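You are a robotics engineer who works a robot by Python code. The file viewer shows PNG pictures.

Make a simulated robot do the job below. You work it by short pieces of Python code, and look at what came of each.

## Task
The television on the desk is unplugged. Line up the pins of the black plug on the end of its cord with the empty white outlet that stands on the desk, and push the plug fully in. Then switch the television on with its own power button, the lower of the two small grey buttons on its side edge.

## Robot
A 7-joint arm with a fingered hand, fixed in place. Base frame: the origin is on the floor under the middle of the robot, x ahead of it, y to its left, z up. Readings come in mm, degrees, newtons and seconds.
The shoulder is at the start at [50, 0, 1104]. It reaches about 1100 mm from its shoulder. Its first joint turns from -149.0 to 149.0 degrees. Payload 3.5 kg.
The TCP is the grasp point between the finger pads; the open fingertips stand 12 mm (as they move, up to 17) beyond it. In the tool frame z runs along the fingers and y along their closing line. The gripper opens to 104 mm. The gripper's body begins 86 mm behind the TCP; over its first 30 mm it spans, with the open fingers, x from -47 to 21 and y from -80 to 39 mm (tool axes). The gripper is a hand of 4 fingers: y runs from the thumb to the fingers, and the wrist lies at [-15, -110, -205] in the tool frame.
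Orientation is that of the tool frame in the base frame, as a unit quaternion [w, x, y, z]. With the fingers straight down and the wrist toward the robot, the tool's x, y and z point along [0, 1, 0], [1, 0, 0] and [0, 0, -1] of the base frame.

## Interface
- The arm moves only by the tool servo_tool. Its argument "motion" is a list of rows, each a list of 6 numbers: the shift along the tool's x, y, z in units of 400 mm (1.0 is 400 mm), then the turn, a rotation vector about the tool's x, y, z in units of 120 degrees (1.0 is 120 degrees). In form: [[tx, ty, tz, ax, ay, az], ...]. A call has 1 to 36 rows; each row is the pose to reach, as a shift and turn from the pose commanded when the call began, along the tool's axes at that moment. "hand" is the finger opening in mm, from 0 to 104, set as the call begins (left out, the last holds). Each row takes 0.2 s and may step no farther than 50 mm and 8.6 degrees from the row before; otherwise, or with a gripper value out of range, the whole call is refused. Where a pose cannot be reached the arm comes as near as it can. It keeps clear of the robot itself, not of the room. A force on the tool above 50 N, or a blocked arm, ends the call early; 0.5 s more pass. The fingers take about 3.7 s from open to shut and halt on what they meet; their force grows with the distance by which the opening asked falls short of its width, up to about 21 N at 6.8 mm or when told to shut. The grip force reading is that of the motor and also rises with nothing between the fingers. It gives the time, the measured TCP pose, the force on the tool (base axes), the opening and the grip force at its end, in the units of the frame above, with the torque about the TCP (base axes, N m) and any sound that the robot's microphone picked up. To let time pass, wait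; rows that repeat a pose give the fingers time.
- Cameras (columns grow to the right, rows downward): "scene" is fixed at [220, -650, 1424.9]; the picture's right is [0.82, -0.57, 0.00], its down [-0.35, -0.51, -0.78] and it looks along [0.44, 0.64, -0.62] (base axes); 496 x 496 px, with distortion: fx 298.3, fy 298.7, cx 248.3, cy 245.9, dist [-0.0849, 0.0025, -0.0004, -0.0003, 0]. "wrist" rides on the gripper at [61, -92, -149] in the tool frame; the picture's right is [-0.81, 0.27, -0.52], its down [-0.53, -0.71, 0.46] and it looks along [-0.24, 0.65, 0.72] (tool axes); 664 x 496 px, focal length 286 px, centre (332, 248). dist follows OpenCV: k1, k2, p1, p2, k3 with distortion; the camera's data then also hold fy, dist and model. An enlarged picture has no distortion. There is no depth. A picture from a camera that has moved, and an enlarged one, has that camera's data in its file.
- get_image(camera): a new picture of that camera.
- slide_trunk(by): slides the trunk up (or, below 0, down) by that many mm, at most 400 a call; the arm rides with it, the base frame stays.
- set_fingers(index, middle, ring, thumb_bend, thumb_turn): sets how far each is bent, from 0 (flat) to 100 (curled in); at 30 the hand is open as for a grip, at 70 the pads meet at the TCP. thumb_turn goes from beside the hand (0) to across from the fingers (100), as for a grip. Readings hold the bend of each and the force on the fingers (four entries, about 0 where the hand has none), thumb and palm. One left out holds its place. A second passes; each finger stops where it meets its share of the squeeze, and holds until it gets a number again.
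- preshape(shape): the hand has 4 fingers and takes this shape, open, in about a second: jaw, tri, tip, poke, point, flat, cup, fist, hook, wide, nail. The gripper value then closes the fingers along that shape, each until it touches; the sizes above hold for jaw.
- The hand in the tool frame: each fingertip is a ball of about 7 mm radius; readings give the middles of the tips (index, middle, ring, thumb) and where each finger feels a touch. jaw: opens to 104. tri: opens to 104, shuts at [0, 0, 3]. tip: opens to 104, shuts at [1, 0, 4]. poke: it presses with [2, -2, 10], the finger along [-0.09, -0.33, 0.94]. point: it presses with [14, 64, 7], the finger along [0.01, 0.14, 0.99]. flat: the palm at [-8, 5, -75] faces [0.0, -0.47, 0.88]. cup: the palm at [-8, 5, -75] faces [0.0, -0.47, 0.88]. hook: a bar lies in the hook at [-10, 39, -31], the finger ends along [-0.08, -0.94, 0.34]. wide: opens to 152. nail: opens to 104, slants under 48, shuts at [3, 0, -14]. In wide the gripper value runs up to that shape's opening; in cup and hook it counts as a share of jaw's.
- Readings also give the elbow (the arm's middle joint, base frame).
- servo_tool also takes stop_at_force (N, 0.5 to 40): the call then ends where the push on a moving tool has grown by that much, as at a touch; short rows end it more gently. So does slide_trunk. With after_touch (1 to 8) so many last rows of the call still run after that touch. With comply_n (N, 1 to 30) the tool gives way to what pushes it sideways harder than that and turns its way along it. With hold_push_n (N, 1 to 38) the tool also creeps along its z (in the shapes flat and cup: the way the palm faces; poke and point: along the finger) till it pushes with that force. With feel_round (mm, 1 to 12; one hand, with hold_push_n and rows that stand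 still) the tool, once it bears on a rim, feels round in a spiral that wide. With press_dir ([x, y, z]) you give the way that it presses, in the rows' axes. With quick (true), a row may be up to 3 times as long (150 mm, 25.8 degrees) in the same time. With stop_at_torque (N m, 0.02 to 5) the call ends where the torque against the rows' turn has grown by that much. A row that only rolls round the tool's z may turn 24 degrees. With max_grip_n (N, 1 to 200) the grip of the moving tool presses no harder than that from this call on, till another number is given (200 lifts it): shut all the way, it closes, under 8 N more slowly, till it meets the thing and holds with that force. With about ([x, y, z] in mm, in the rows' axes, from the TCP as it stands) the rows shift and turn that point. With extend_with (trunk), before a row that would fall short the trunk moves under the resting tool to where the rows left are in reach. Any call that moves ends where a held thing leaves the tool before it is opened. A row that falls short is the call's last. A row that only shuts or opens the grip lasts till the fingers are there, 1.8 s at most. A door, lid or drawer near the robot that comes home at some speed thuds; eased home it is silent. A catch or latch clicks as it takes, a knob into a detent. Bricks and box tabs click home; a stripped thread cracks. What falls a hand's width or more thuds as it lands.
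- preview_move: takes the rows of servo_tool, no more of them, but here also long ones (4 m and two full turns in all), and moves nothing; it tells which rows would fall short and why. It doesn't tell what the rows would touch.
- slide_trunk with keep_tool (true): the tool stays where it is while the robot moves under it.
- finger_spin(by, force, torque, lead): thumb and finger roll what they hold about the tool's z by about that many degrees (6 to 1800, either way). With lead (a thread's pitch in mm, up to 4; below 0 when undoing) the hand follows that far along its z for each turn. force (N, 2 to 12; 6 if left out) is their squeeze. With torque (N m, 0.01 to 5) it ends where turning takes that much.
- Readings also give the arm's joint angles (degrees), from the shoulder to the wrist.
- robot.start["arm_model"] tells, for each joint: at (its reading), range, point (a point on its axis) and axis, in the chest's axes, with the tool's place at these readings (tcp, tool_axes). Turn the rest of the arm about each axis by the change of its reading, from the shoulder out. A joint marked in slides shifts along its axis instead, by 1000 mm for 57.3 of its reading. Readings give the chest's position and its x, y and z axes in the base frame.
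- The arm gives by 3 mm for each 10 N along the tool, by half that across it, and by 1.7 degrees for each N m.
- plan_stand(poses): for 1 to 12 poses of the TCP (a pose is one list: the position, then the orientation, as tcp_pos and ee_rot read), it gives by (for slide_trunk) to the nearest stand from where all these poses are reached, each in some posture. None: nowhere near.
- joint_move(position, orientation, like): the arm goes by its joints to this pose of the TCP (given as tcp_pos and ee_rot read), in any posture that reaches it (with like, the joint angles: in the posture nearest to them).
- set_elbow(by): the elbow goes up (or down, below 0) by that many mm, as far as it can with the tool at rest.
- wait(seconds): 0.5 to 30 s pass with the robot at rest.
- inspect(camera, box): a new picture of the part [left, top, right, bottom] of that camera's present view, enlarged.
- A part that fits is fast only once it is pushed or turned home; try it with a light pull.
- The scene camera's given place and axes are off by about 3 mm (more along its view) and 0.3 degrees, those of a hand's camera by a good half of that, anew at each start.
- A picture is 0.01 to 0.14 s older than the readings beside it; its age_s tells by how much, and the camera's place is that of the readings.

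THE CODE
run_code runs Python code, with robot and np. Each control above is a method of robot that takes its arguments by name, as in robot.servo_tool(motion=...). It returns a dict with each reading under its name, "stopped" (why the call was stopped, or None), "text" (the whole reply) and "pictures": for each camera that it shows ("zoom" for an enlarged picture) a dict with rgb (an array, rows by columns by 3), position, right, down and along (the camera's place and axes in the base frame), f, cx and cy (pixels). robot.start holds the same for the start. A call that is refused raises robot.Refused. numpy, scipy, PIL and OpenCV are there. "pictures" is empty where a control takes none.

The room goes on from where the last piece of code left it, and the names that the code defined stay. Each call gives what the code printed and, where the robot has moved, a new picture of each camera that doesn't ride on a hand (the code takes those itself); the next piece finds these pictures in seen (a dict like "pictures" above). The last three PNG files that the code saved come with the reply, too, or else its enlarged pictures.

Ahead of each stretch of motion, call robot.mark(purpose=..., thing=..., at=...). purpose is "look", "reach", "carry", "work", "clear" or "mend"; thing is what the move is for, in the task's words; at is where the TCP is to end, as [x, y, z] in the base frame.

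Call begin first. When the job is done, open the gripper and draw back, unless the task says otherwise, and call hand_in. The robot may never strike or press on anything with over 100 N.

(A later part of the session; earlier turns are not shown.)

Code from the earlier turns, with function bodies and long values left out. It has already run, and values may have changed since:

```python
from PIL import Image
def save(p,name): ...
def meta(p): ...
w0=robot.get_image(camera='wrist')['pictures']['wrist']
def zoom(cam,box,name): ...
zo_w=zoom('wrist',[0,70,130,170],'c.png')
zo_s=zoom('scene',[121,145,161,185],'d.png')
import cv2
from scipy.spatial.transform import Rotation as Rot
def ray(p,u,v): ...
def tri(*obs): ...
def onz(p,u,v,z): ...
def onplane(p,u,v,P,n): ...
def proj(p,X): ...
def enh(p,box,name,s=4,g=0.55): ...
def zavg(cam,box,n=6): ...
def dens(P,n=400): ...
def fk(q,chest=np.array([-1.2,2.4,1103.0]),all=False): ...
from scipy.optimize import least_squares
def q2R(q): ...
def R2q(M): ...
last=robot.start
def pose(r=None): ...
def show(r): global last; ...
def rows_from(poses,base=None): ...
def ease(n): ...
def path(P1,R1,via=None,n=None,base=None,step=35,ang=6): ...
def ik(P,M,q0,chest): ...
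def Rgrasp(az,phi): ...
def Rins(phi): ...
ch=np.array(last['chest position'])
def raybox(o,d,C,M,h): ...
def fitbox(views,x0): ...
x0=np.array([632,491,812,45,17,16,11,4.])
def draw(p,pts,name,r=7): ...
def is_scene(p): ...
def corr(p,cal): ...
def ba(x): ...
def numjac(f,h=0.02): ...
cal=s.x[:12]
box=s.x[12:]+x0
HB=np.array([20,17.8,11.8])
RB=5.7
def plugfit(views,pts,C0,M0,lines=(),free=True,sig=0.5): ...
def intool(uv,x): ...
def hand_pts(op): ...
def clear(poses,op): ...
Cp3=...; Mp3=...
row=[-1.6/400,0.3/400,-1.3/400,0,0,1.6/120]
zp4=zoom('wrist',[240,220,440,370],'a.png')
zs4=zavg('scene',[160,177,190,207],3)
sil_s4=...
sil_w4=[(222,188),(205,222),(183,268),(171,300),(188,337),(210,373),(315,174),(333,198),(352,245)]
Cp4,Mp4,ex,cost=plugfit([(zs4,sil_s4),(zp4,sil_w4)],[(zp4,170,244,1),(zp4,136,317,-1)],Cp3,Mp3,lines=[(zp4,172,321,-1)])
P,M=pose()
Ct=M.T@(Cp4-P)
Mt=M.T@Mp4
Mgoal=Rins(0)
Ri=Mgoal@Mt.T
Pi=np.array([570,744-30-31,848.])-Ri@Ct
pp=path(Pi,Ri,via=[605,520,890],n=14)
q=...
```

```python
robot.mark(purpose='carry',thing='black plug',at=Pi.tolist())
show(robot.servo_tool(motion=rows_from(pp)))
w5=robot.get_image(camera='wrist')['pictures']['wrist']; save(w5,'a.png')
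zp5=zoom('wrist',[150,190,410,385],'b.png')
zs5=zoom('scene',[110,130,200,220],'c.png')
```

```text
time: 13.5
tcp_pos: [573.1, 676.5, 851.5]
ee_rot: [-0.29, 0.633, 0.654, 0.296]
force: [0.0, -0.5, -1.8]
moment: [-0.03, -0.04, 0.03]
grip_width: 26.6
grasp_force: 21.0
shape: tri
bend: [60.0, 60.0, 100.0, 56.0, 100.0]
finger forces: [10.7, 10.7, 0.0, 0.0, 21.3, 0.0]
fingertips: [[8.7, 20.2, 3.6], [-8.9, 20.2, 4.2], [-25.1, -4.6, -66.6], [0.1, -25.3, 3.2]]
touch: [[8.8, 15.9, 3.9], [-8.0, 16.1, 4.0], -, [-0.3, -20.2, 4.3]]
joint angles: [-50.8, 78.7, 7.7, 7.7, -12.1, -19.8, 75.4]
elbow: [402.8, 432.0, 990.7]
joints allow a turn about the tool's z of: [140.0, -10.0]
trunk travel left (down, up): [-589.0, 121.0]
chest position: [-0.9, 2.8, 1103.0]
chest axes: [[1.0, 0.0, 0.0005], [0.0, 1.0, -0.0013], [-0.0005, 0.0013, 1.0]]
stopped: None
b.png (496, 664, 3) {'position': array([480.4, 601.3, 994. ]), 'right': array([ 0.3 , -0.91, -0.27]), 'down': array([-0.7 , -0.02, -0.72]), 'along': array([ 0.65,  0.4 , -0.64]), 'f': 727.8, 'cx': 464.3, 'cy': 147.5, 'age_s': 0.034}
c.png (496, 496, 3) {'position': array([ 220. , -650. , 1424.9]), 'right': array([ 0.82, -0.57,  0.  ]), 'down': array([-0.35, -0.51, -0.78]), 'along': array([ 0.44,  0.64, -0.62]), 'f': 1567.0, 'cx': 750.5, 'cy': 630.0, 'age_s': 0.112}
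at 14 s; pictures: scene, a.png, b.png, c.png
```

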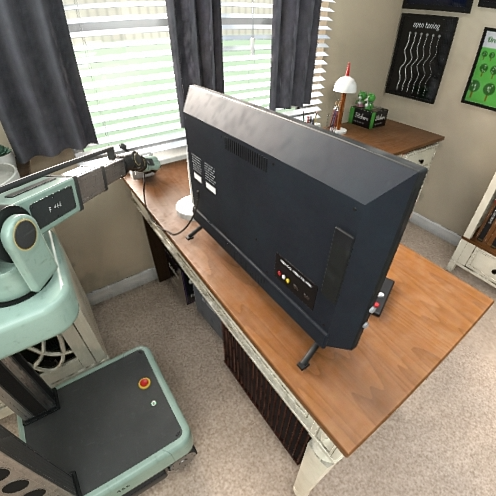

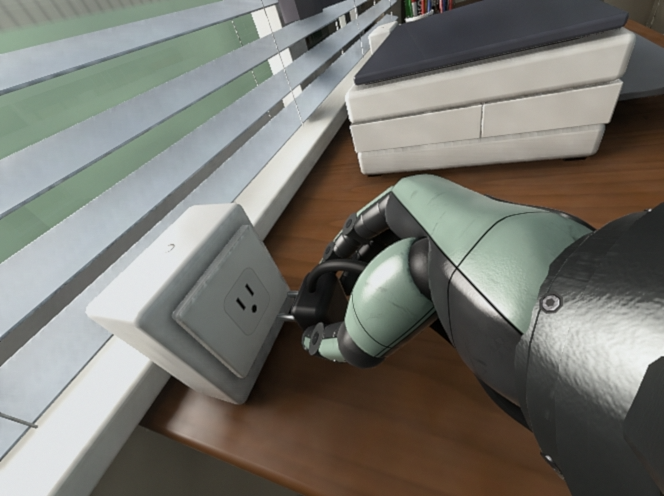

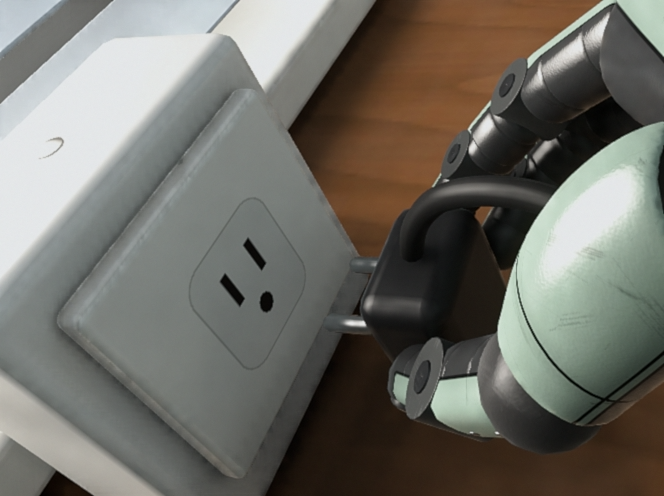

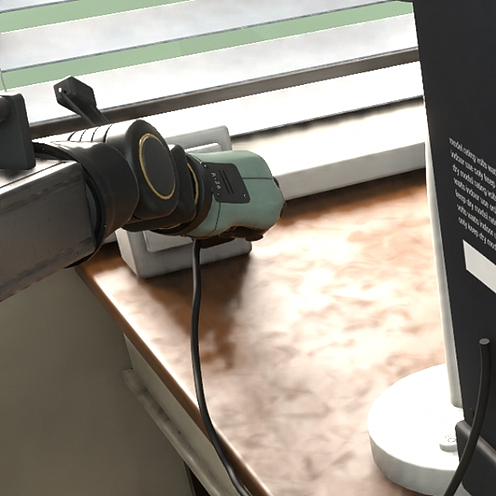

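```python
zo5=zavg('wrist',[196,258,308,342],3);enh(zo5,[0,0,664,496],'a.png',2,0.7);print(meta(zo5))
zp5b=zavg('wrist',[250,255,370,345],3);enh(zp5b,[0,0,664,496],'b.png',2,0.55);print(meta(zp5b))
```

```text
{'position': array([480.4, 601.3, 994. ]), 'right': array([ 0.3 , -0.91, -0.27]), 'down': array([-0.7 , -0.02, -0.72]), 'along': array([ 0.65,  0.4 , -0.64]), 'f': 1689.6, 'cx': 804.4, 'cy': -59.0, 'age_s': 0.034}
{'position': array([480.4, 601.3, 994. ]), 'right': array([ 0.3 , -0.91, -0.27]), 'down': array([-0.7 , -0.02, -0.72]), 'along': array([ 0.65,  0.4 , -0.64]), 'f': 1576.9, 'cx': 453.2, 'cy': -38.6, 'age_s': 0.034}
at 14 s; pictures: a.png, b.png
```

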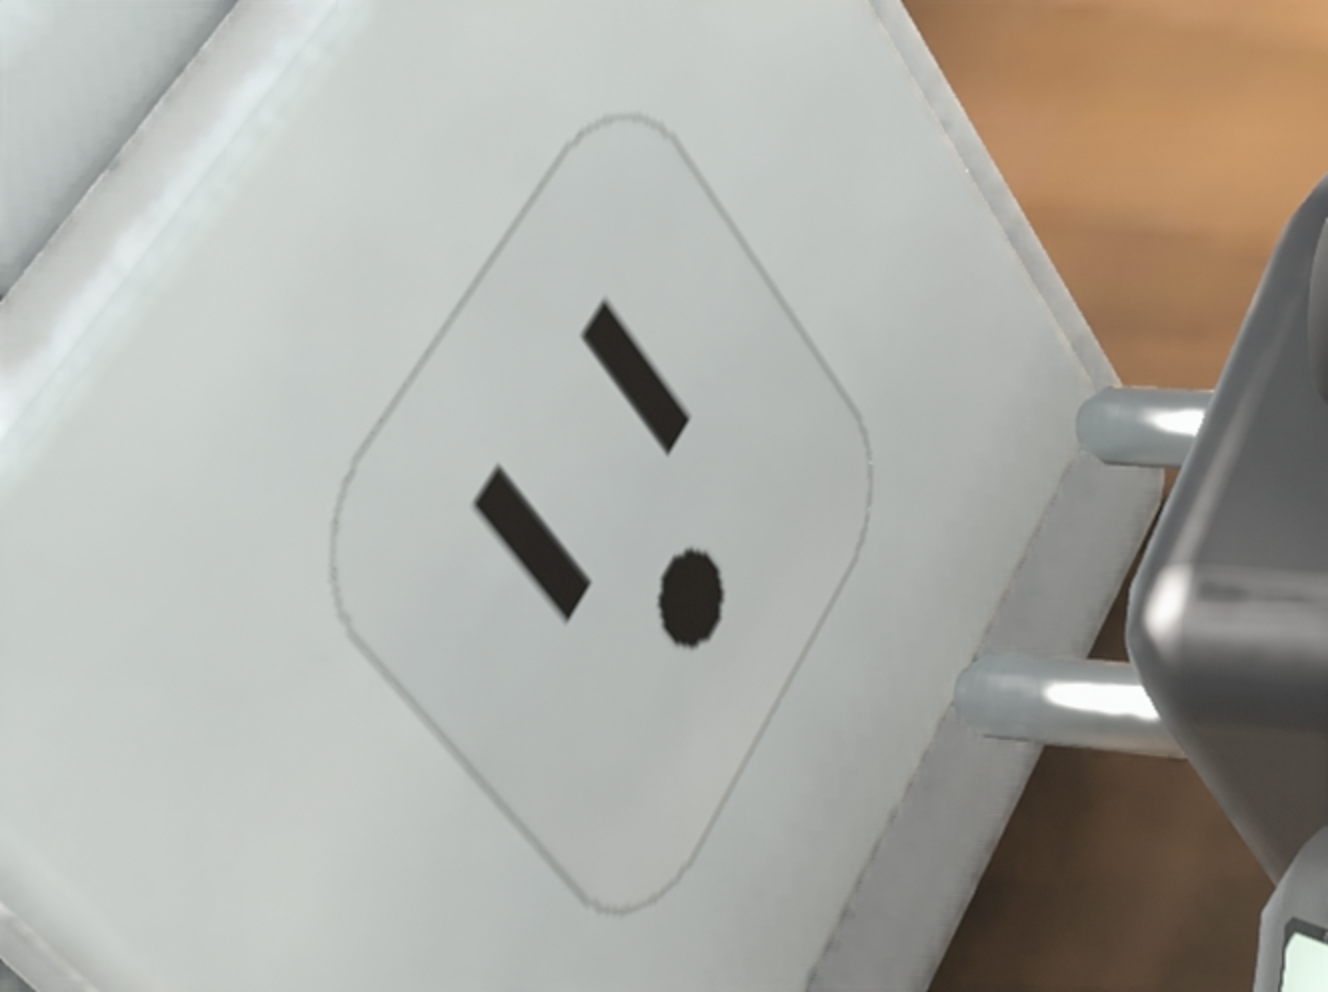

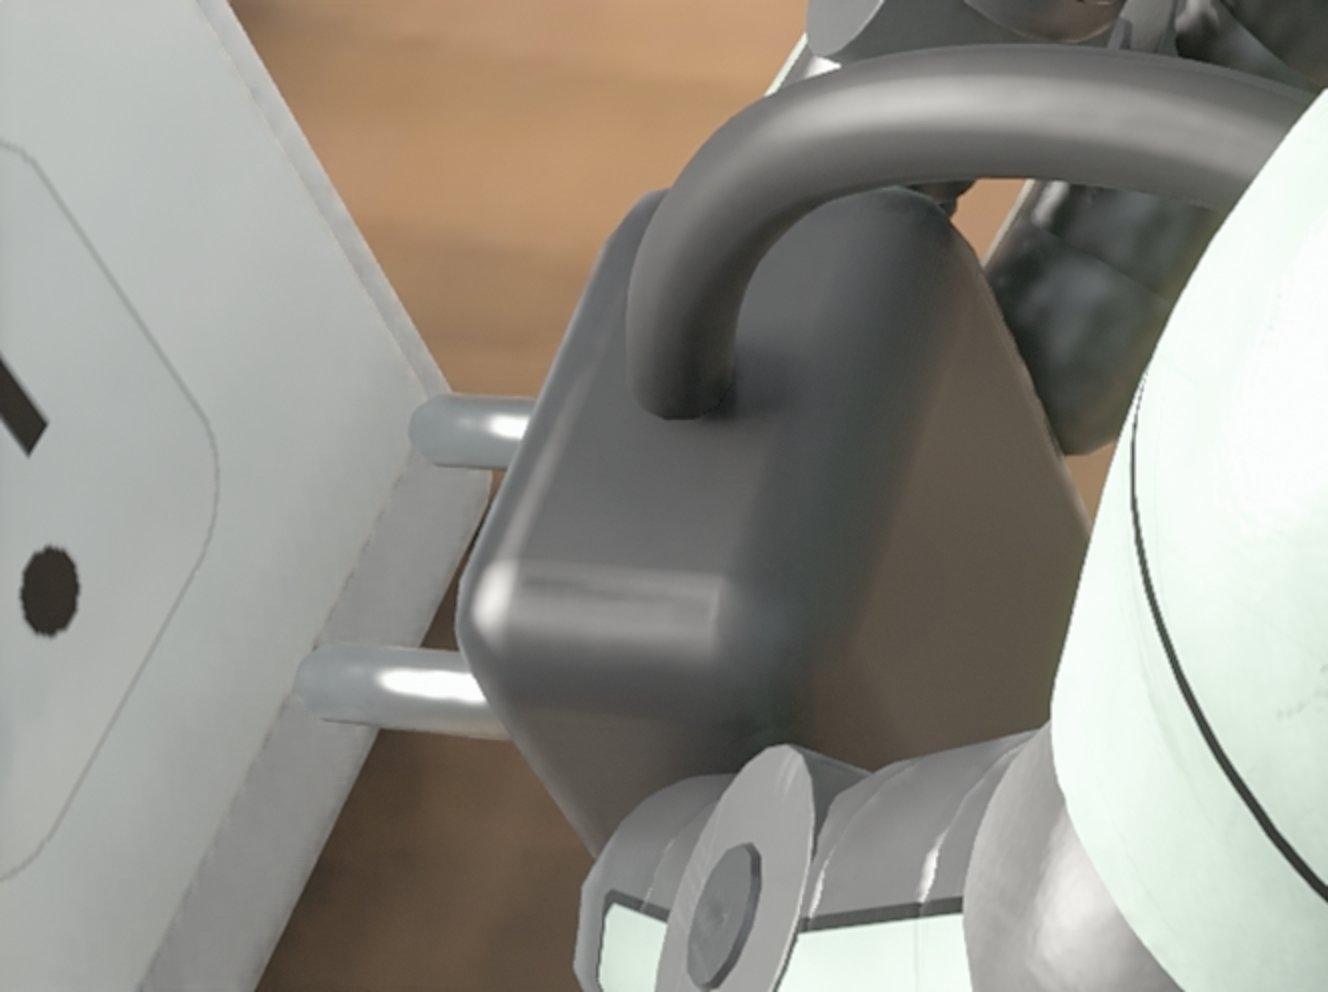

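```python
pairs=[[(zo_w,247,249),(zo_s,250.5,243),(zo5,533/2,543/2)],[(zo_w,290.5,229),(zo_s,282,235.5),(zo5,636/2,377/2)],[(zo_w,278.5,281),(zo_s,274,274.5),(zo5,691/2,598/2)]]
for ob in pairs: print(tri(*[(corr(p,cal),u,v) for p,u,v in ob]))
s=least_squares(ba,np.r_[cal,box-x0],jac=numjac(ba));cal=s.x[:12];box=s.x[12:]+x0;print(cal,box,s.cost)
O=[tri(*[(corr(p,cal),u,v) for p,u,v in ob]) for ob in pairs];print(O)
yf=np.mean([o[0][1] for o in O]);zc=corr(zo5,cal)
for n,uvs in [('top',[(565,152),(358,458)]),('right',[(682,148),(858,413)]),('bottom',[(852,568),(695,857)]),('left',[(355,640),(582,897)])]:
    print(n,[onplane(zc,u/2,v/2,[0,yf,0],np.array([0,1.,0])) for u,v in uvs])
sil_w5=[(x/2,y/2) for x,y in [(648,194),(608,238),(565,330),(500,483),(462,580),(457,635),(490,705),(540,780),(585,845),(905,187),(945,215),(985,280),(1030,380),(1080,510)]]
P,M=pose()
Cp5,Mp5,ex,cost=plugfit([(zp5b,sil_w5)],[(zp5b,444/2,430/2,1),(zp5b,334/2,683/2,-1)],P+M@Ct,M@Mt,lines=[(zp5b,460/2,694/2,-1),(zp5b,505/2,433/2,1)])
print(Cp5,Mp5,ex,cost,P+M@Ct,sep='\n');print(np.degrees(Rot.from_matrix(Mp5@Mgoal.T).as_rotvec()))
print([Cp5+Mp5@np.array([ex[2],sg*(9.5+ex[0]),31+ex[1]]) for sg in (-1,1)], M.T@(Cp5-P))
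```

```text
(array([563.32, 743.73, 852.88]), [0.34, 0.23, 0.53])
(array([576.21, 743.62, 852.98]), [0.38, 0.27, 0.64])
(array([569.61, 743.58, 838.11]), [0.34, 0.16, 0.47])
[ 1.56  0.16 -3.22 -0.02  0.33 -0.08 -1.87  0.83 -2.8   0.12  0.08  0.01] [640.36 494.12 807.    46.34  19.86  17.8   11.63   5.69] 7.006071827531414
[(array([563.17, 743.26, 852.75]), [0.07, 0.03, 0.1]), (array([576.03, 743.13, 852.87]), [0.15, 0.09, 0.24]), (array([569.49, 743.17, 837.92]), [0.07, 0.04, 0.04])]
top [array([581.19, 743.19, 867.99]), array([557.95, 743.19, 868.07])]
right [array([588.67, 743.19, 859.97]), array([588.65, 743.19, 832.43])]
bottom [array([580.92, 743.19, 825.03]), array([558.23, 743.19, 825.1 ])]
left [array([550.75, 743.19, 860.67]), array([550.75, 743.19, 832.87])]
[571.12 683.24 846.98]
[[-0.02  1.   -0.03]
 [ 0.01  0.03  1.  ]
 [ 1.    0.02 -0.01]]
[0.01 0.06 0.13]
0.4059822590860473
[569.43 682.89 847.89]
[-0.53 -1.25  1.86]
[array([560.6 , 713.98, 846.6 ]), array([579.62, 714.59, 847.01])] [ 1.07 -1.91  8.06]
at 14 s; pictures: none, as the robot has not moved
```

```python
Oc=np.array([569.7,743.2,846.55])
Ct=M.T@(Cp5-P);Mt=M.T@Mp5
tipt=Ct+Mt@np.array([0,0,31.])
Ri=Rot.from_rotvec(np.radians([0.5,1.0,-1.7])).as_matrix()@M
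Pi=Oc-[0,4,0]-Ri@tipt
robot.mark(purpose='carry',thing='black plug',at=Pi.tolist())
show(robot.servo_tool(motion=rows_from(path(Pi,Ri,n=4))));print(Pi)
zp6=zavg('wrist',[250,255,370,345],3);enh(zp6,[0,0,664,496],'b.png',2,0.55)
P,M=pose();print(P+M@tipt)
```

```text
time: 14.8
tcp_pos: [571.2, 700.5, 849.8]
ee_rot: [-0.294, 0.642, 0.642, 0.299]
force: [-0.2, 0.1, -1.0]
moment: [-0.04, 0.01, -0.02]
grip_width: 26.6
grasp_force: 20.5
shape: tri
bend: [60.0, 60.0, 100.0, 56.0, 100.0]
finger forces: [10.7, 10.7, 0.0, 0.0, 21.5, 0.0]
fingertips: [[8.7, 20.2, 3.6], [-8.9, 20.2, 4.2], [-25.1, -4.6, -66.6], [0.1, -25.3, 3.2]]
touch: [[8.9, 15.2, 3.4], [-9.1, 15.8, 4.2], -, [-0.4, -20.3, 3.3]]
joint angles: [-52.5, 79.0, 8.2, 8.2, -18.4, -21.1, 83.7]
elbow: [399.6, 455.2, 991.6]
joints allow a turn about the tool's z of: [140.0, -10.0]
trunk travel left (down, up): [-589.0, 121.0]
chest position: [-0.9, 2.8, 1103.0]
chest axes: [[1.0, 0.0, 0.0005], [0.0, 1.0, -0.0013], [-0.0005, 0.0013, 1.0]]
stopped: None
[571.64 701.37 851.  ]
[569.15 738.34 845.43]
at 15 s; pictures: scene, b.png
```

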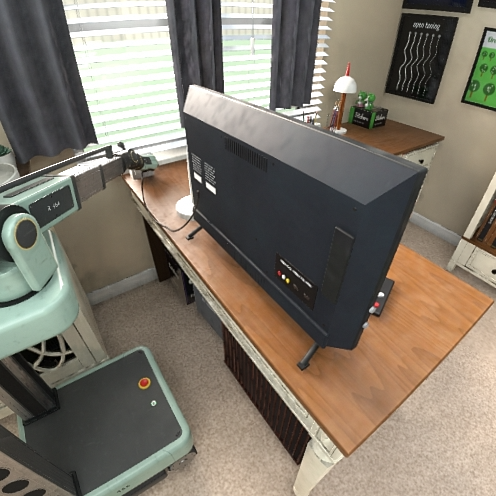

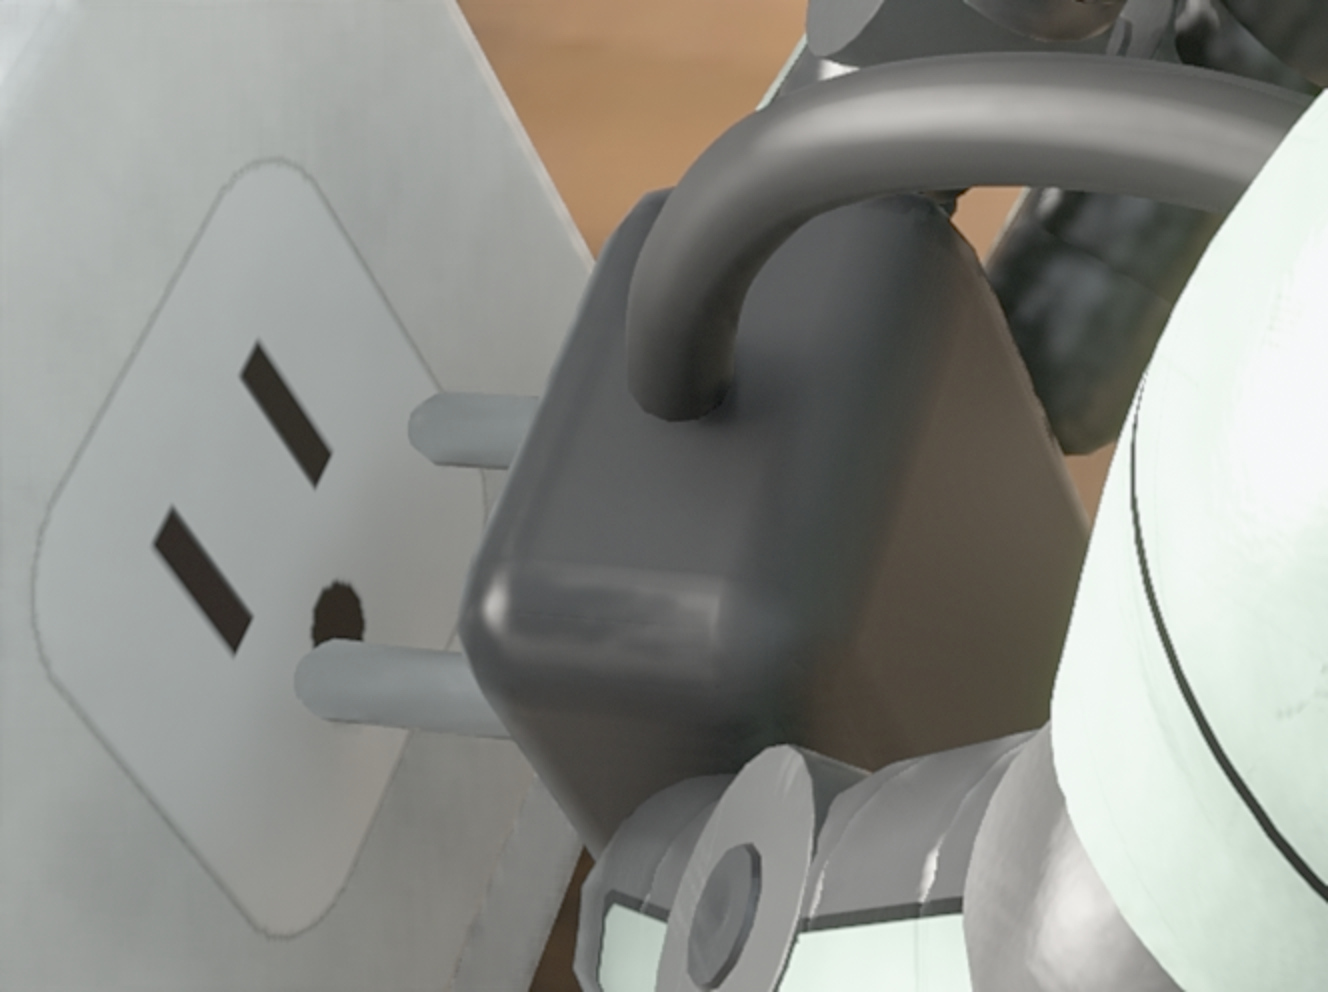

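```python
zc=corr(zp6,cal)
print([onplane(zc,u/2,v/2,Oc,np.array([0,1.,0])) for u,v in [(203,581),(286,414)]])
def rel(ds):
    P,M=pose();return [list(map(float,np.r_[M.T@np.array(d,float)/400,0,0,0])) for d in ds]
robot.mark(purpose='work',thing='black plug into the white outlet',at=(P+[0.5,24,1.1]).tolist())
show(robot.servo_tool(motion=rel([[0.5,y,1.0] for y in (2,4,6,8,10,12,14,16)]),stop_at_force=6))
zp7=zavg('wrist',[250,255,370,345],3);enh(zp7,[0,0,664,496],'b.png',2,0.55)
P,M=pose();print(P+M@tipt)
```

```text
[array([564.24, 743.2 , 854.23]), array([577.04, 743.2 , 854.24])]
time: 16.8
tcp_pos: [571.9, 708.8, 852.5]
ee_rot: [-0.293, 0.642, 0.642, 0.299]
force: [1.0, -2.5, 0.0]
moment: [0.02, 0.0, -0.06]
grip_width: 26.3
grasp_force: 21.0
shape: tri
bend: [60.0, 60.0, 100.0, 58.0, 100.0]
finger forces: [11.1, 11.0, 0.0, 0.0, 22.2, 0.0]
fingertips: [[8.7, 20.2, 3.6], [-8.9, 20.2, 4.2], [-25.1, -4.6, -66.6], [-1.1, -24.7, 2.7]]
touch: [[9.2, 15.1, 4.0], [-8.8, 16.4, 4.4], -, [-0.8, -20.0, 2.6]]
joint angles: [-52.9, 79.2, 8.4, 8.4, -19.0, -21.4, 84.5]
elbow: [401.5, 463.0, 995.1]
joints allow a turn about the tool's z of: [140.0, -10.0]
trunk travel left (down, up): [-589.0, 121.0]
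chest position: [-0.9, 2.6, 1103.0]
chest axes: [[1.0, 0.0001, 0.0005], [-0.0001, 1.0, -0.0011], [-0.0005, 0.0011, 1.0]]
stopped in row 7: the force on the tool changed by as much as was asked; the commanded pose now lies on the row's line, as far along as the tool got
stopped: stopped in row 7: the force on the tool changed by as much as was asked; the commanded pose now lies on the row's line, as far along as the tool got
[569.88 746.63 848.07]
at 17 s; pictures: scene, b.png
```

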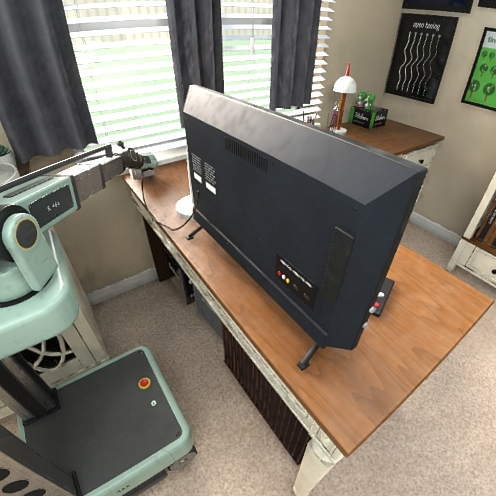

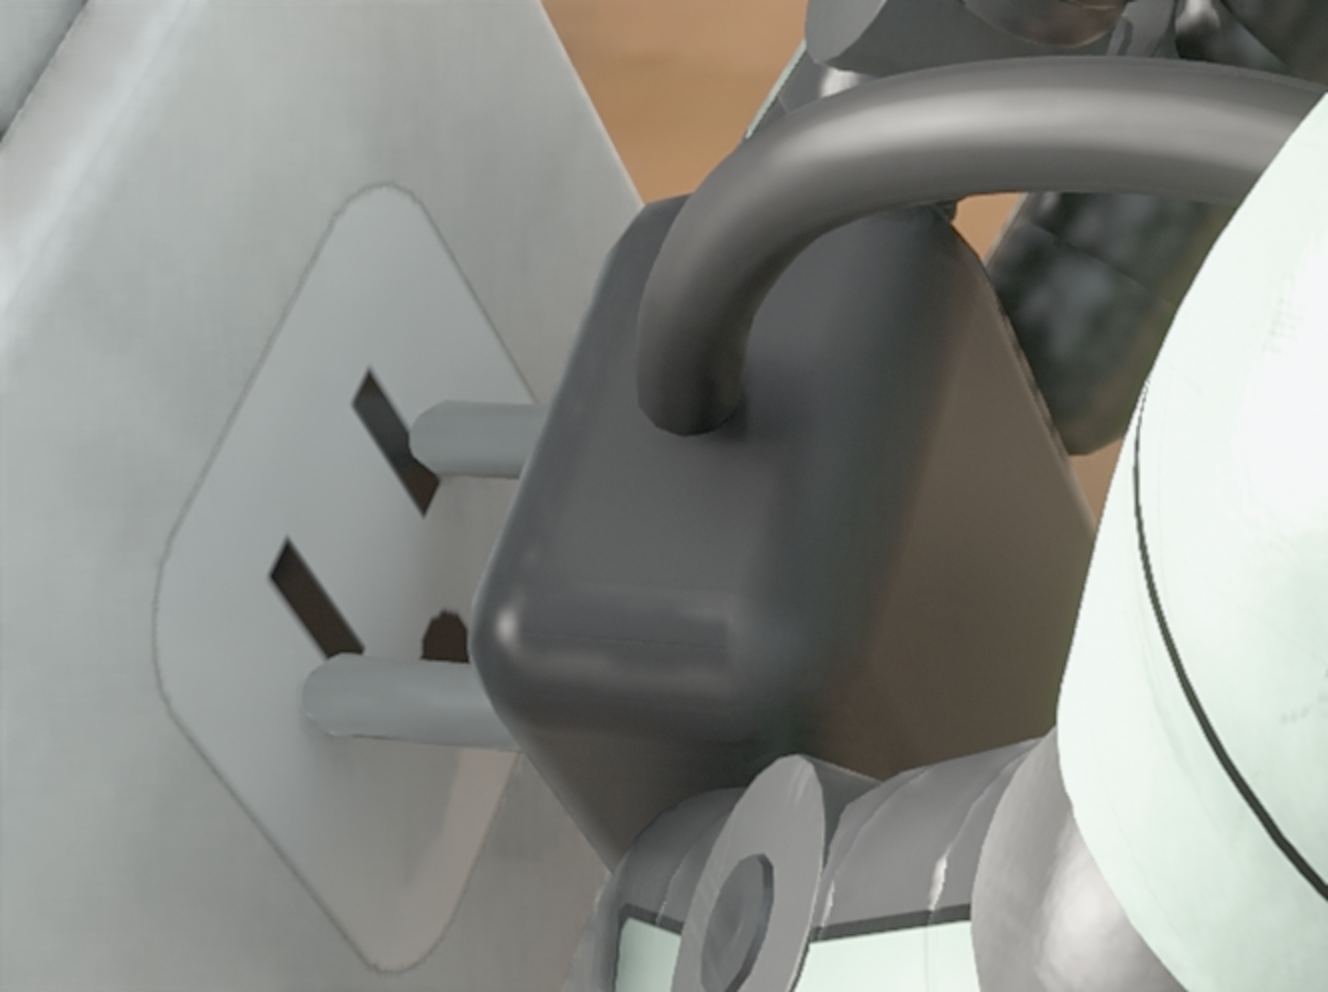

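```python
zc=corr(zp7,cal);ny=np.array([0,1.,0])
print(meta(zp6),meta(zp7))
for yf in (743.2,744.2,745.2):
    S=[onplane(zc,u/2,v/2,[0,yf,0],ny) for u,v in [(287,537),(269,576),(369,368),(351,403),(424,516)]]
    T=[onplane(zc,u/2,v/2,[0,yf-2.4,0],ny) for u,v in [(341,694),(444,439)]]
    print(yf,S,T)
zc5=corr(zo5,cal);print([onplane(zc5,u/2,v/2,Oc,ny) for u,v in [(498,464),(474,503),(605,298),(581,335),(668,455)]])
sil_w7=[(x/2,y/2) for x,y in [(646,205),(610,252),(575,335),(510,500),(476,595),(472,655),(500,720),(550,790),(600,855),(945,215),(985,275),(1035,385),(1085,510)]]
Cp7,Mp7,ex,cost=plugfit([(zp7,sil_w7)],[(zp7,444/2,439/2,1),(zp7,341/2,694/2,-1)],P+M@Ct,M@Mt,lines=[(zp7,470/2,705/2,-1),(zp7,515/2,441/2,1)])
print(Cp7,ex,cost,np.degrees(Rot.from_matrix(Mp7@Mgoal.T).as_rotvec()))
print([Cp7+Mp7@np.array([ex[2],sg*(9.5+ex[0]),31+ex[1]]) for sg in (-1,1)], M.T@(Cp7-P))
```

```text
{'position': array([480.1, 626. , 995.8]), 'right': array([ 0.27, -0.92, -0.28]), 'down': array([-0.71,  0.  , -0.71]), 'along': array([ 0.65,  0.39, -0.65]), 'f': 1576.9, 'cx': 453.2, 'cy': -38.6, 'age_s': 0.033} {'position': array([480.6, 635.7, 995.7]), 'right': array([ 0.27, -0.92, -0.28]), 'down': array([-0.71,  0.  , -0.71]), 'along': array([ 0.65,  0.39, -0.65]), 'f': 1576.9, 'cx': 453.2, 'cy': -38.6, 'age_s': 0.037}
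743.2 [array([564.35, 743.2 , 860.34]), array([561.64, 743.2 , 860.27]), array([576.96, 743.2 , 860.28]), array([574.19, 743.2 , 860.38]), array([574.22, 743.2 , 848.52])] [array([559.04, 740.8 , 852.14]), array([576.89, 740.8 , 853.3 ])]
744.2 [array([565.16, 744.2 , 859.06]), array([562.43, 744.2 , 858.99]), array([577.89, 744.2 , 859.  ]), array([575.09, 744.2 , 859.1 ]), array([575.12, 744.2 , 847.12])] [array([559.82, 741.8 , 850.75]), array([577.84, 741.8 , 851.92])]
745.2 [array([565.97, 745.2 , 857.77]), array([563.21, 745.2 , 857.71]), array([578.82, 745.2 , 857.71]), array([576.  , 745.2 , 857.82]), array([576.02, 745.2 , 845.73])] [array([560.6 , 742.8 , 849.36]), array([578.79, 742.8 , 850.54])]
[array([564.6 , 743.2 , 858.65]), array([561.79, 743.2 , 858.59]), array([577.43, 743.2 , 858.57]), array([574.47, 743.2 , 858.6 ]), array([574.41, 743.2 , 846.52])]
[571.54 715.61 847.66] [-0.07  0.12  0.1 ] 0.3113947409833814 [ 0.46 -1.99  1.08]
[array([561.53, 746.55, 847.68]), array([580.37, 746.9 , 848.33])] [ 0.75 -0.42  8.32]
at 17 s; pictures: none, as the robot has not moved
```

```python
P0_,M0_=pose(robot.start)
B0=np.c_[w0['right'],w0['down'],w0['along']];camR=M0_.T@B0;camP=M0_.T@(w0['position']-P0_);print(camP)
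def tcp_of(p):
    B=np.c_[p['right'],p['down'],p['along']];M=Rot.from_matrix(B@camR.T).as_matrix();return p['position']-M@camP,M
for p in (zp4,zp5b,zp6,zp7): print(tcp_of(p)[0])
for p,C,Mm in ((zp4,Cp4,Mp4),(zp5b,Cp5,Mp5),(zp7,Cp7,Mp7)):
    P,M=tcp_of(p);print(M.T@(C-P))
def overlay(p,pts,name,s=2,g=0.55):
    im=(np.array(p['rgb'],float)/255)**g*255;im=cv2.resize(im.astype(np.uint8),None,fx=s,fy=s,interpolation=cv2.INTER_CUBIC);pc=corr(p,cal)
    for X,col in pts:
        u,v=proj(pc,X)*s;cv2.circle(im,(int(u),int(v)),2,col,-1)
    Image.fromarray(im).save(name)
Oe=np.array([570.3,744.3,846.9])
pts=[(Oe+[sg*9.5+2.4*np.cos(a),0,2.4*np.sin(a)],(255,0,0)) for sg in (-1,1) for a in np.linspace(0,6.28,30)]
z7=zavg('wrist',[262,280,318,330],4);overlay(z7,pts,'a.png',2,1.0)
```

```text
[  61.62  -91.   -149.42]
[619.15 476.28 805.84]
[572.93 676.26 851.79]
[572.89 699.63 853.07]
[573.39 709.05 852.83]
[ 0.39 -2.46  7.84]
[ 0.99 -1.75  8.43]
[ 0.34 -1.93  8.32]
at 17 s; pictures: a.png
```

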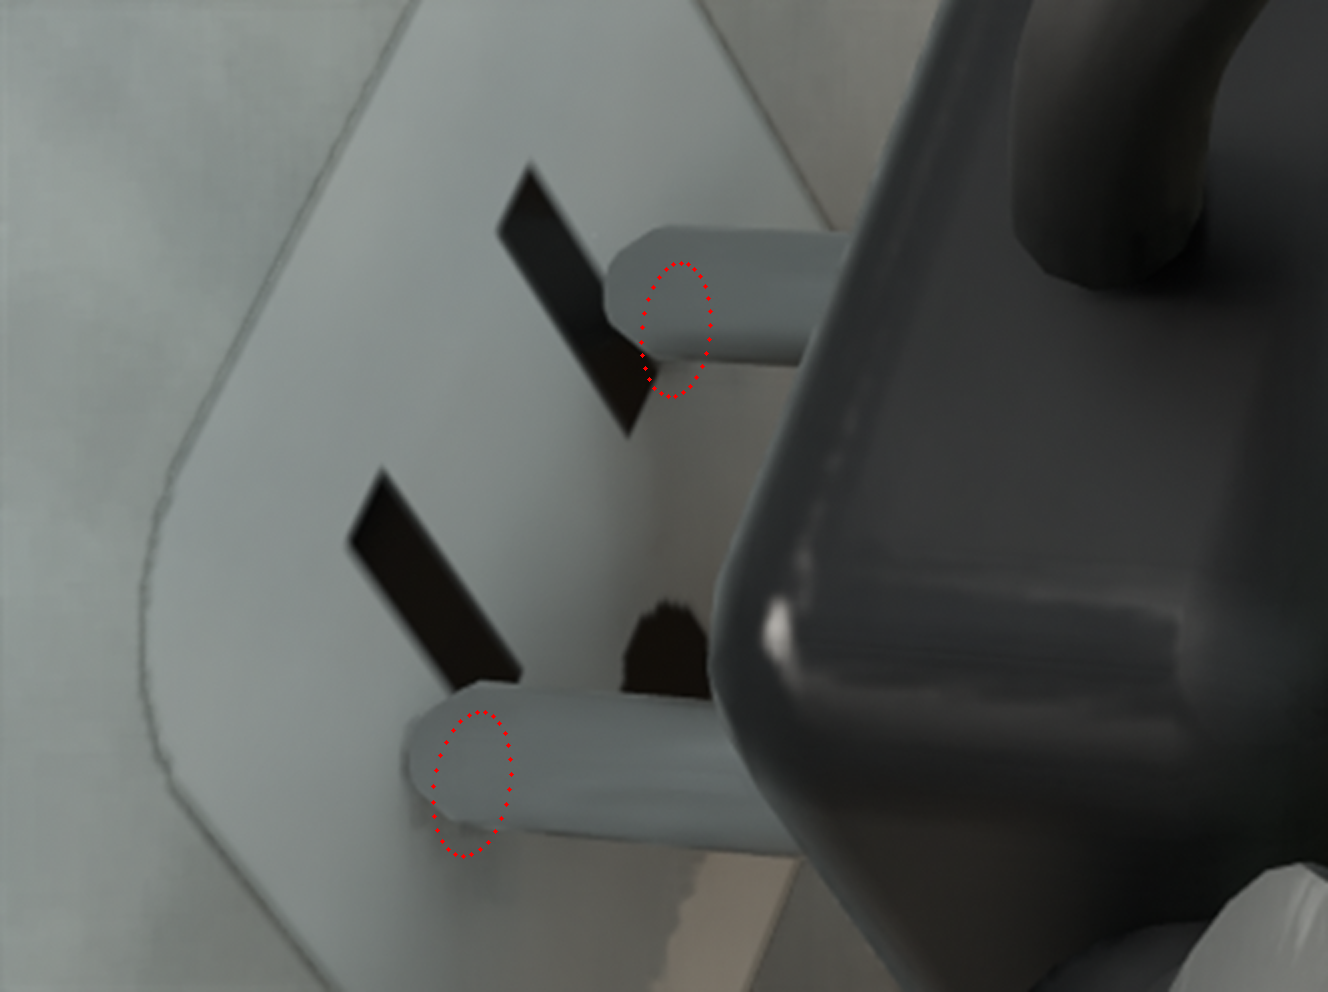

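```python
P,M=pose()
robot.mark(purpose='work',thing='black plug into the white outlet',at=(P+[1.2,19,-3.7]).tolist())
ds=[[0.3,-2,-1],[1.0,-2,-3.2],[1.2,-1,-3.7]]+[[1.2,y,-3.7] for y in (1,3,5,7,9,11)]
rows=rel(ds);rv=M.T@np.array([0,0.8,-0.3])/120
for r in rows: r[3:]=map(float,rv)
show(robot.servo_tool(motion=rows,stop_at_force=8))
zp8=zavg('wrist',[250,255,370,345],3);enh(zp8,[0,0,664,496],'b.png',2,0.55)
P,M=pose();print(P+M@tipt,tcp_of(zp8)[0])
```

```text
time: 18.9
tcp_pos: [573.6, 715.5, 848.3]
ee_rot: [-0.3, 0.646, 0.638, 0.293]
force: [0.6, -7.8, 0.2]
moment: [-0.01, 0.03, -0.01]
grip_width: 26.3
grasp_force: 20.8
shape: tri
bend: [60.0, 60.0, 100.0, 58.0, 100.0]
finger forces: [11.6, 11.1, 0.0, 0.1, 22.4, 0.1]
fingertips: [[8.7, 20.2, 3.6], [-8.9, 20.2, 4.2], [-25.1, -4.6, -66.6], [-1.1, -24.7, 2.7]]
touch: [[9.1, 14.6, 4.5], [-8.5, 15.9, 3.6], -, [-0.9, -20.2, 2.7]]
joint angles: [-53.1, 79.2, 8.6, 8.6, -17.6, -22.1, 84.0]
elbow: [404.5, 471.1, 991.1]
joints allow a turn about the tool's z of: [140.0, -10.0]
trunk travel left (down, up): [-589.0, 121.0]
chest position: [-0.9, 2.1, 1103.0]
chest axes: [[1.0, -0.0002, 0.0004], [0.0002, 1.0, -0.0007], [-0.0004, 0.0007, 1.0]]
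stopped: None
[571.58 753.34 843.97] [573.62 715.92 849.42]
at 19 s; pictures: scene, b.png
```

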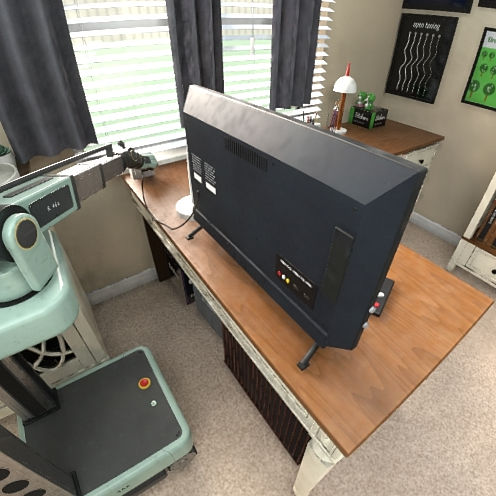

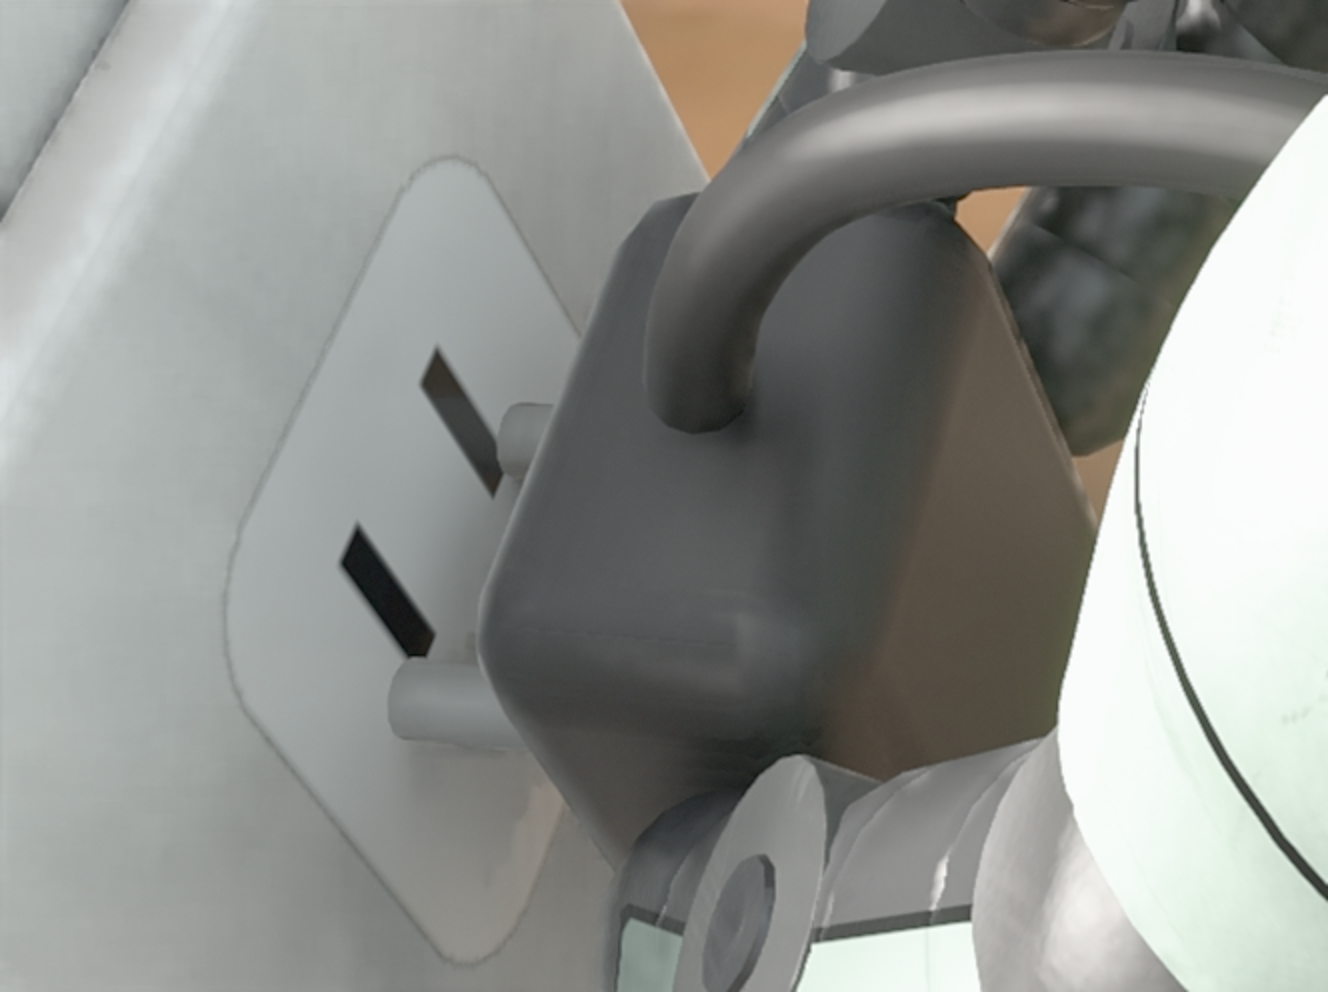

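```python
P,M=pose()
robot.mark(purpose='work',thing='black plug into the white outlet',at=(P+[0,13,0]).tolist())
show(robot.servo_tool(motion=rel([[0,y,0] for y in (2,4,6,8,10,12,14,15.5,17,18.5)]),stop_at_force=16))
zp9=zavg('wrist',[250,255,370,345],3);enh(zp9,[0,0,664,496],'b.png',2,0.55)
P,M=pose();print(P+M@tipt,tcp_of(zp9)[0])
```

```text
time: 21.3
tcp_pos: [574.4, 725.5, 850.8]
ee_rot: [-0.3, 0.648, 0.638, 0.288]
force: [0.3, -6.7, 1.3]
moment: [-0.03, 0.07, 0.06]
grip_width: 26.5
grasp_force: 20.9
shape: tri
bend: [60.0, 60.0, 100.0, 58.0, 100.0]
finger forces: [11.4, 11.3, 0.1, 0.1, 22.0, 0.0]
fingertips: [[9.1, 18.9, 5.0], [-8.9, 20.2, 4.2], [-25.1, -4.6, -66.6], [-2.0, -25.2, 3.4]]
touch: [[8.7, 15.4, 4.0], [-9.0, 15.9, 3.9], -, [-2.6, -20.1, 2.7]]
joint angles: [-53.4, 79.5, 8.8, 8.8, -17.5, -23.0, 84.0]
elbow: [406.5, 479.7, 994.2]
joints allow a turn about the tool's z of: [130.0, -10.0]
trunk travel left (down, up): [-589.0, 121.0]
chest position: [-0.8, 2.5, 1103.0]
chest axes: [[1.0, 0.0004, 0.0004], [-0.0004, 1.0, -0.0007], [-0.0004, 0.0007, 1.0]]
stopped in row 10: the force on the tool changed by as much as was asked; the commanded pose now lies on the row's line, as far along as the tool got
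stopped: stopped in row 10: the force on the tool changed by as much as was asked; the commanded pose now lies on the row's line, as far along as the tool got
[572.33 763.31 846.2 ] [573.97 724.27 851.08]
at 21 s; pictures: scene, b.png
```

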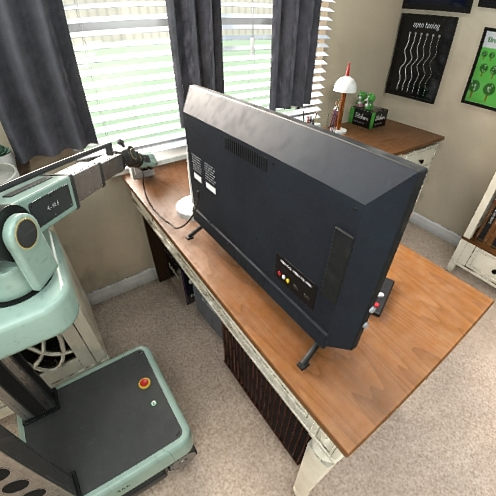

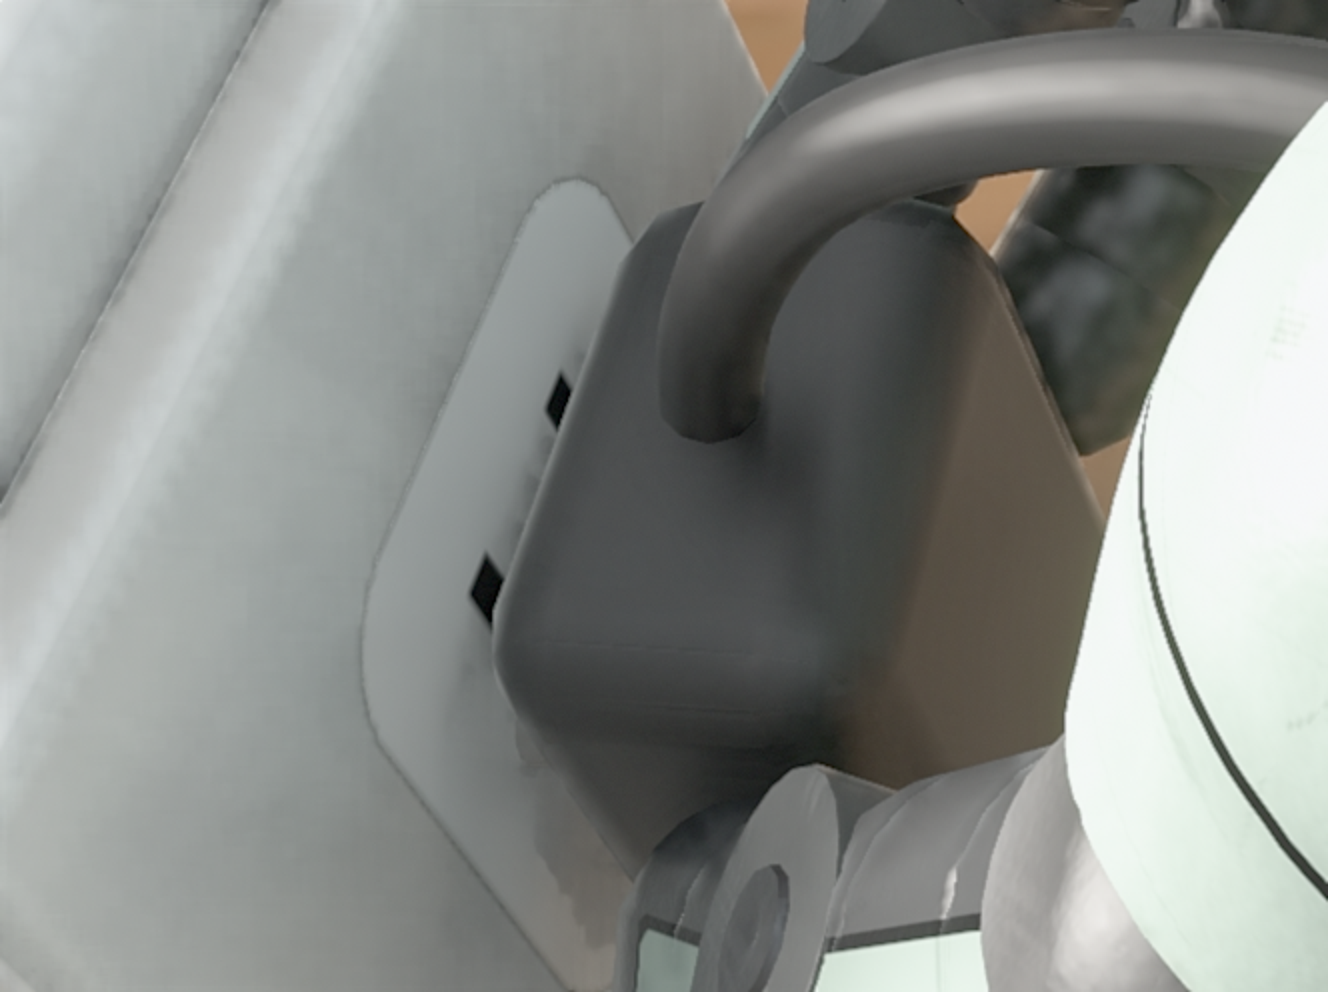

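```python
def gapfit(p,feats,sil,pinbase=()):
    pc=corr(p,cal)
    def f(x):
        O=np.array([571,745.3,844.8])+x[:3];r=[x[1]/0.3]
        for (u,v),(dx,dz) in feats:
            o,d=ray(pc,u/2,v/2);r+=list(np.cross(O+[dx,0,dz]-o,d)/0.15)
        Mm=Rot.from_rotvec(np.radians(x[6:9])).as_matrix()@Mgoal
        E=O+[x[3],0,x[4]];C=E-Mm[:,2]*(HB[2]+x[5])
        r+=[(raybox(*ray(pc,u/2,v/2),C,Mm,HB-RB)-RB)/0.25 for u,v in sil]
        for (u,v),sg in pinbase:
            o,d=ray(pc,u/2,v/2);r+=list(np.cross(E+Mm[:,1]*9.5*sg-o,d)/0.25)
        r+=[x[3]/0.6,x[4]/0.6]+list(x[6:9]/2)
        return np.array(r)
    s=least_squares(f,np.zeros(9),jac=numjac(f));print('O',s.x[:3],'off',s.x[3:5],'gap',s.x[5],'rot',s.x[6:],s.cost)
F=[(-5,12.2),(-8,12.2),(8,12.2),(5,12.2)]
gapfit(zp8,list(zip([(357,522),(339,563),(437,345),(419,384)],F)),[(655,202),(618,250),(580,345),(520,490),(484,590),(480,655),(510,725),(560,795),(950,215),(990,275),(1040,390),(1090,515)],[((410,699),-1),((517,440),1)])
gapfit(zp9,list(zip([(487,552),(469,594),(562,371),(544,409)],F)),[(663,212),(625,260),(590,350),(535,500),(499,600),(495,665),(525,728),(580,808),(955,216),(998,275),(1048,390),(1098,515)],[((537,728),-1)])
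z9=zavg('wrist',[280,280,336,340],4);enh(z9,[0,0,664,496],'a.png',2,0.6)
```

```text
O [-0.03  0.22  0.53] off [-0.03 -0.07] gap 11.789685664286297 rot [ 1.35 -0.22  0.86] 2.9622454511496605
O [-0.18  0.17  0.86] off [-0.05  0.18] gap 4.252597794287014 rot [0.   0.83 2.39] 2.7215340693016086
at 21 s; pictures: a.png
```

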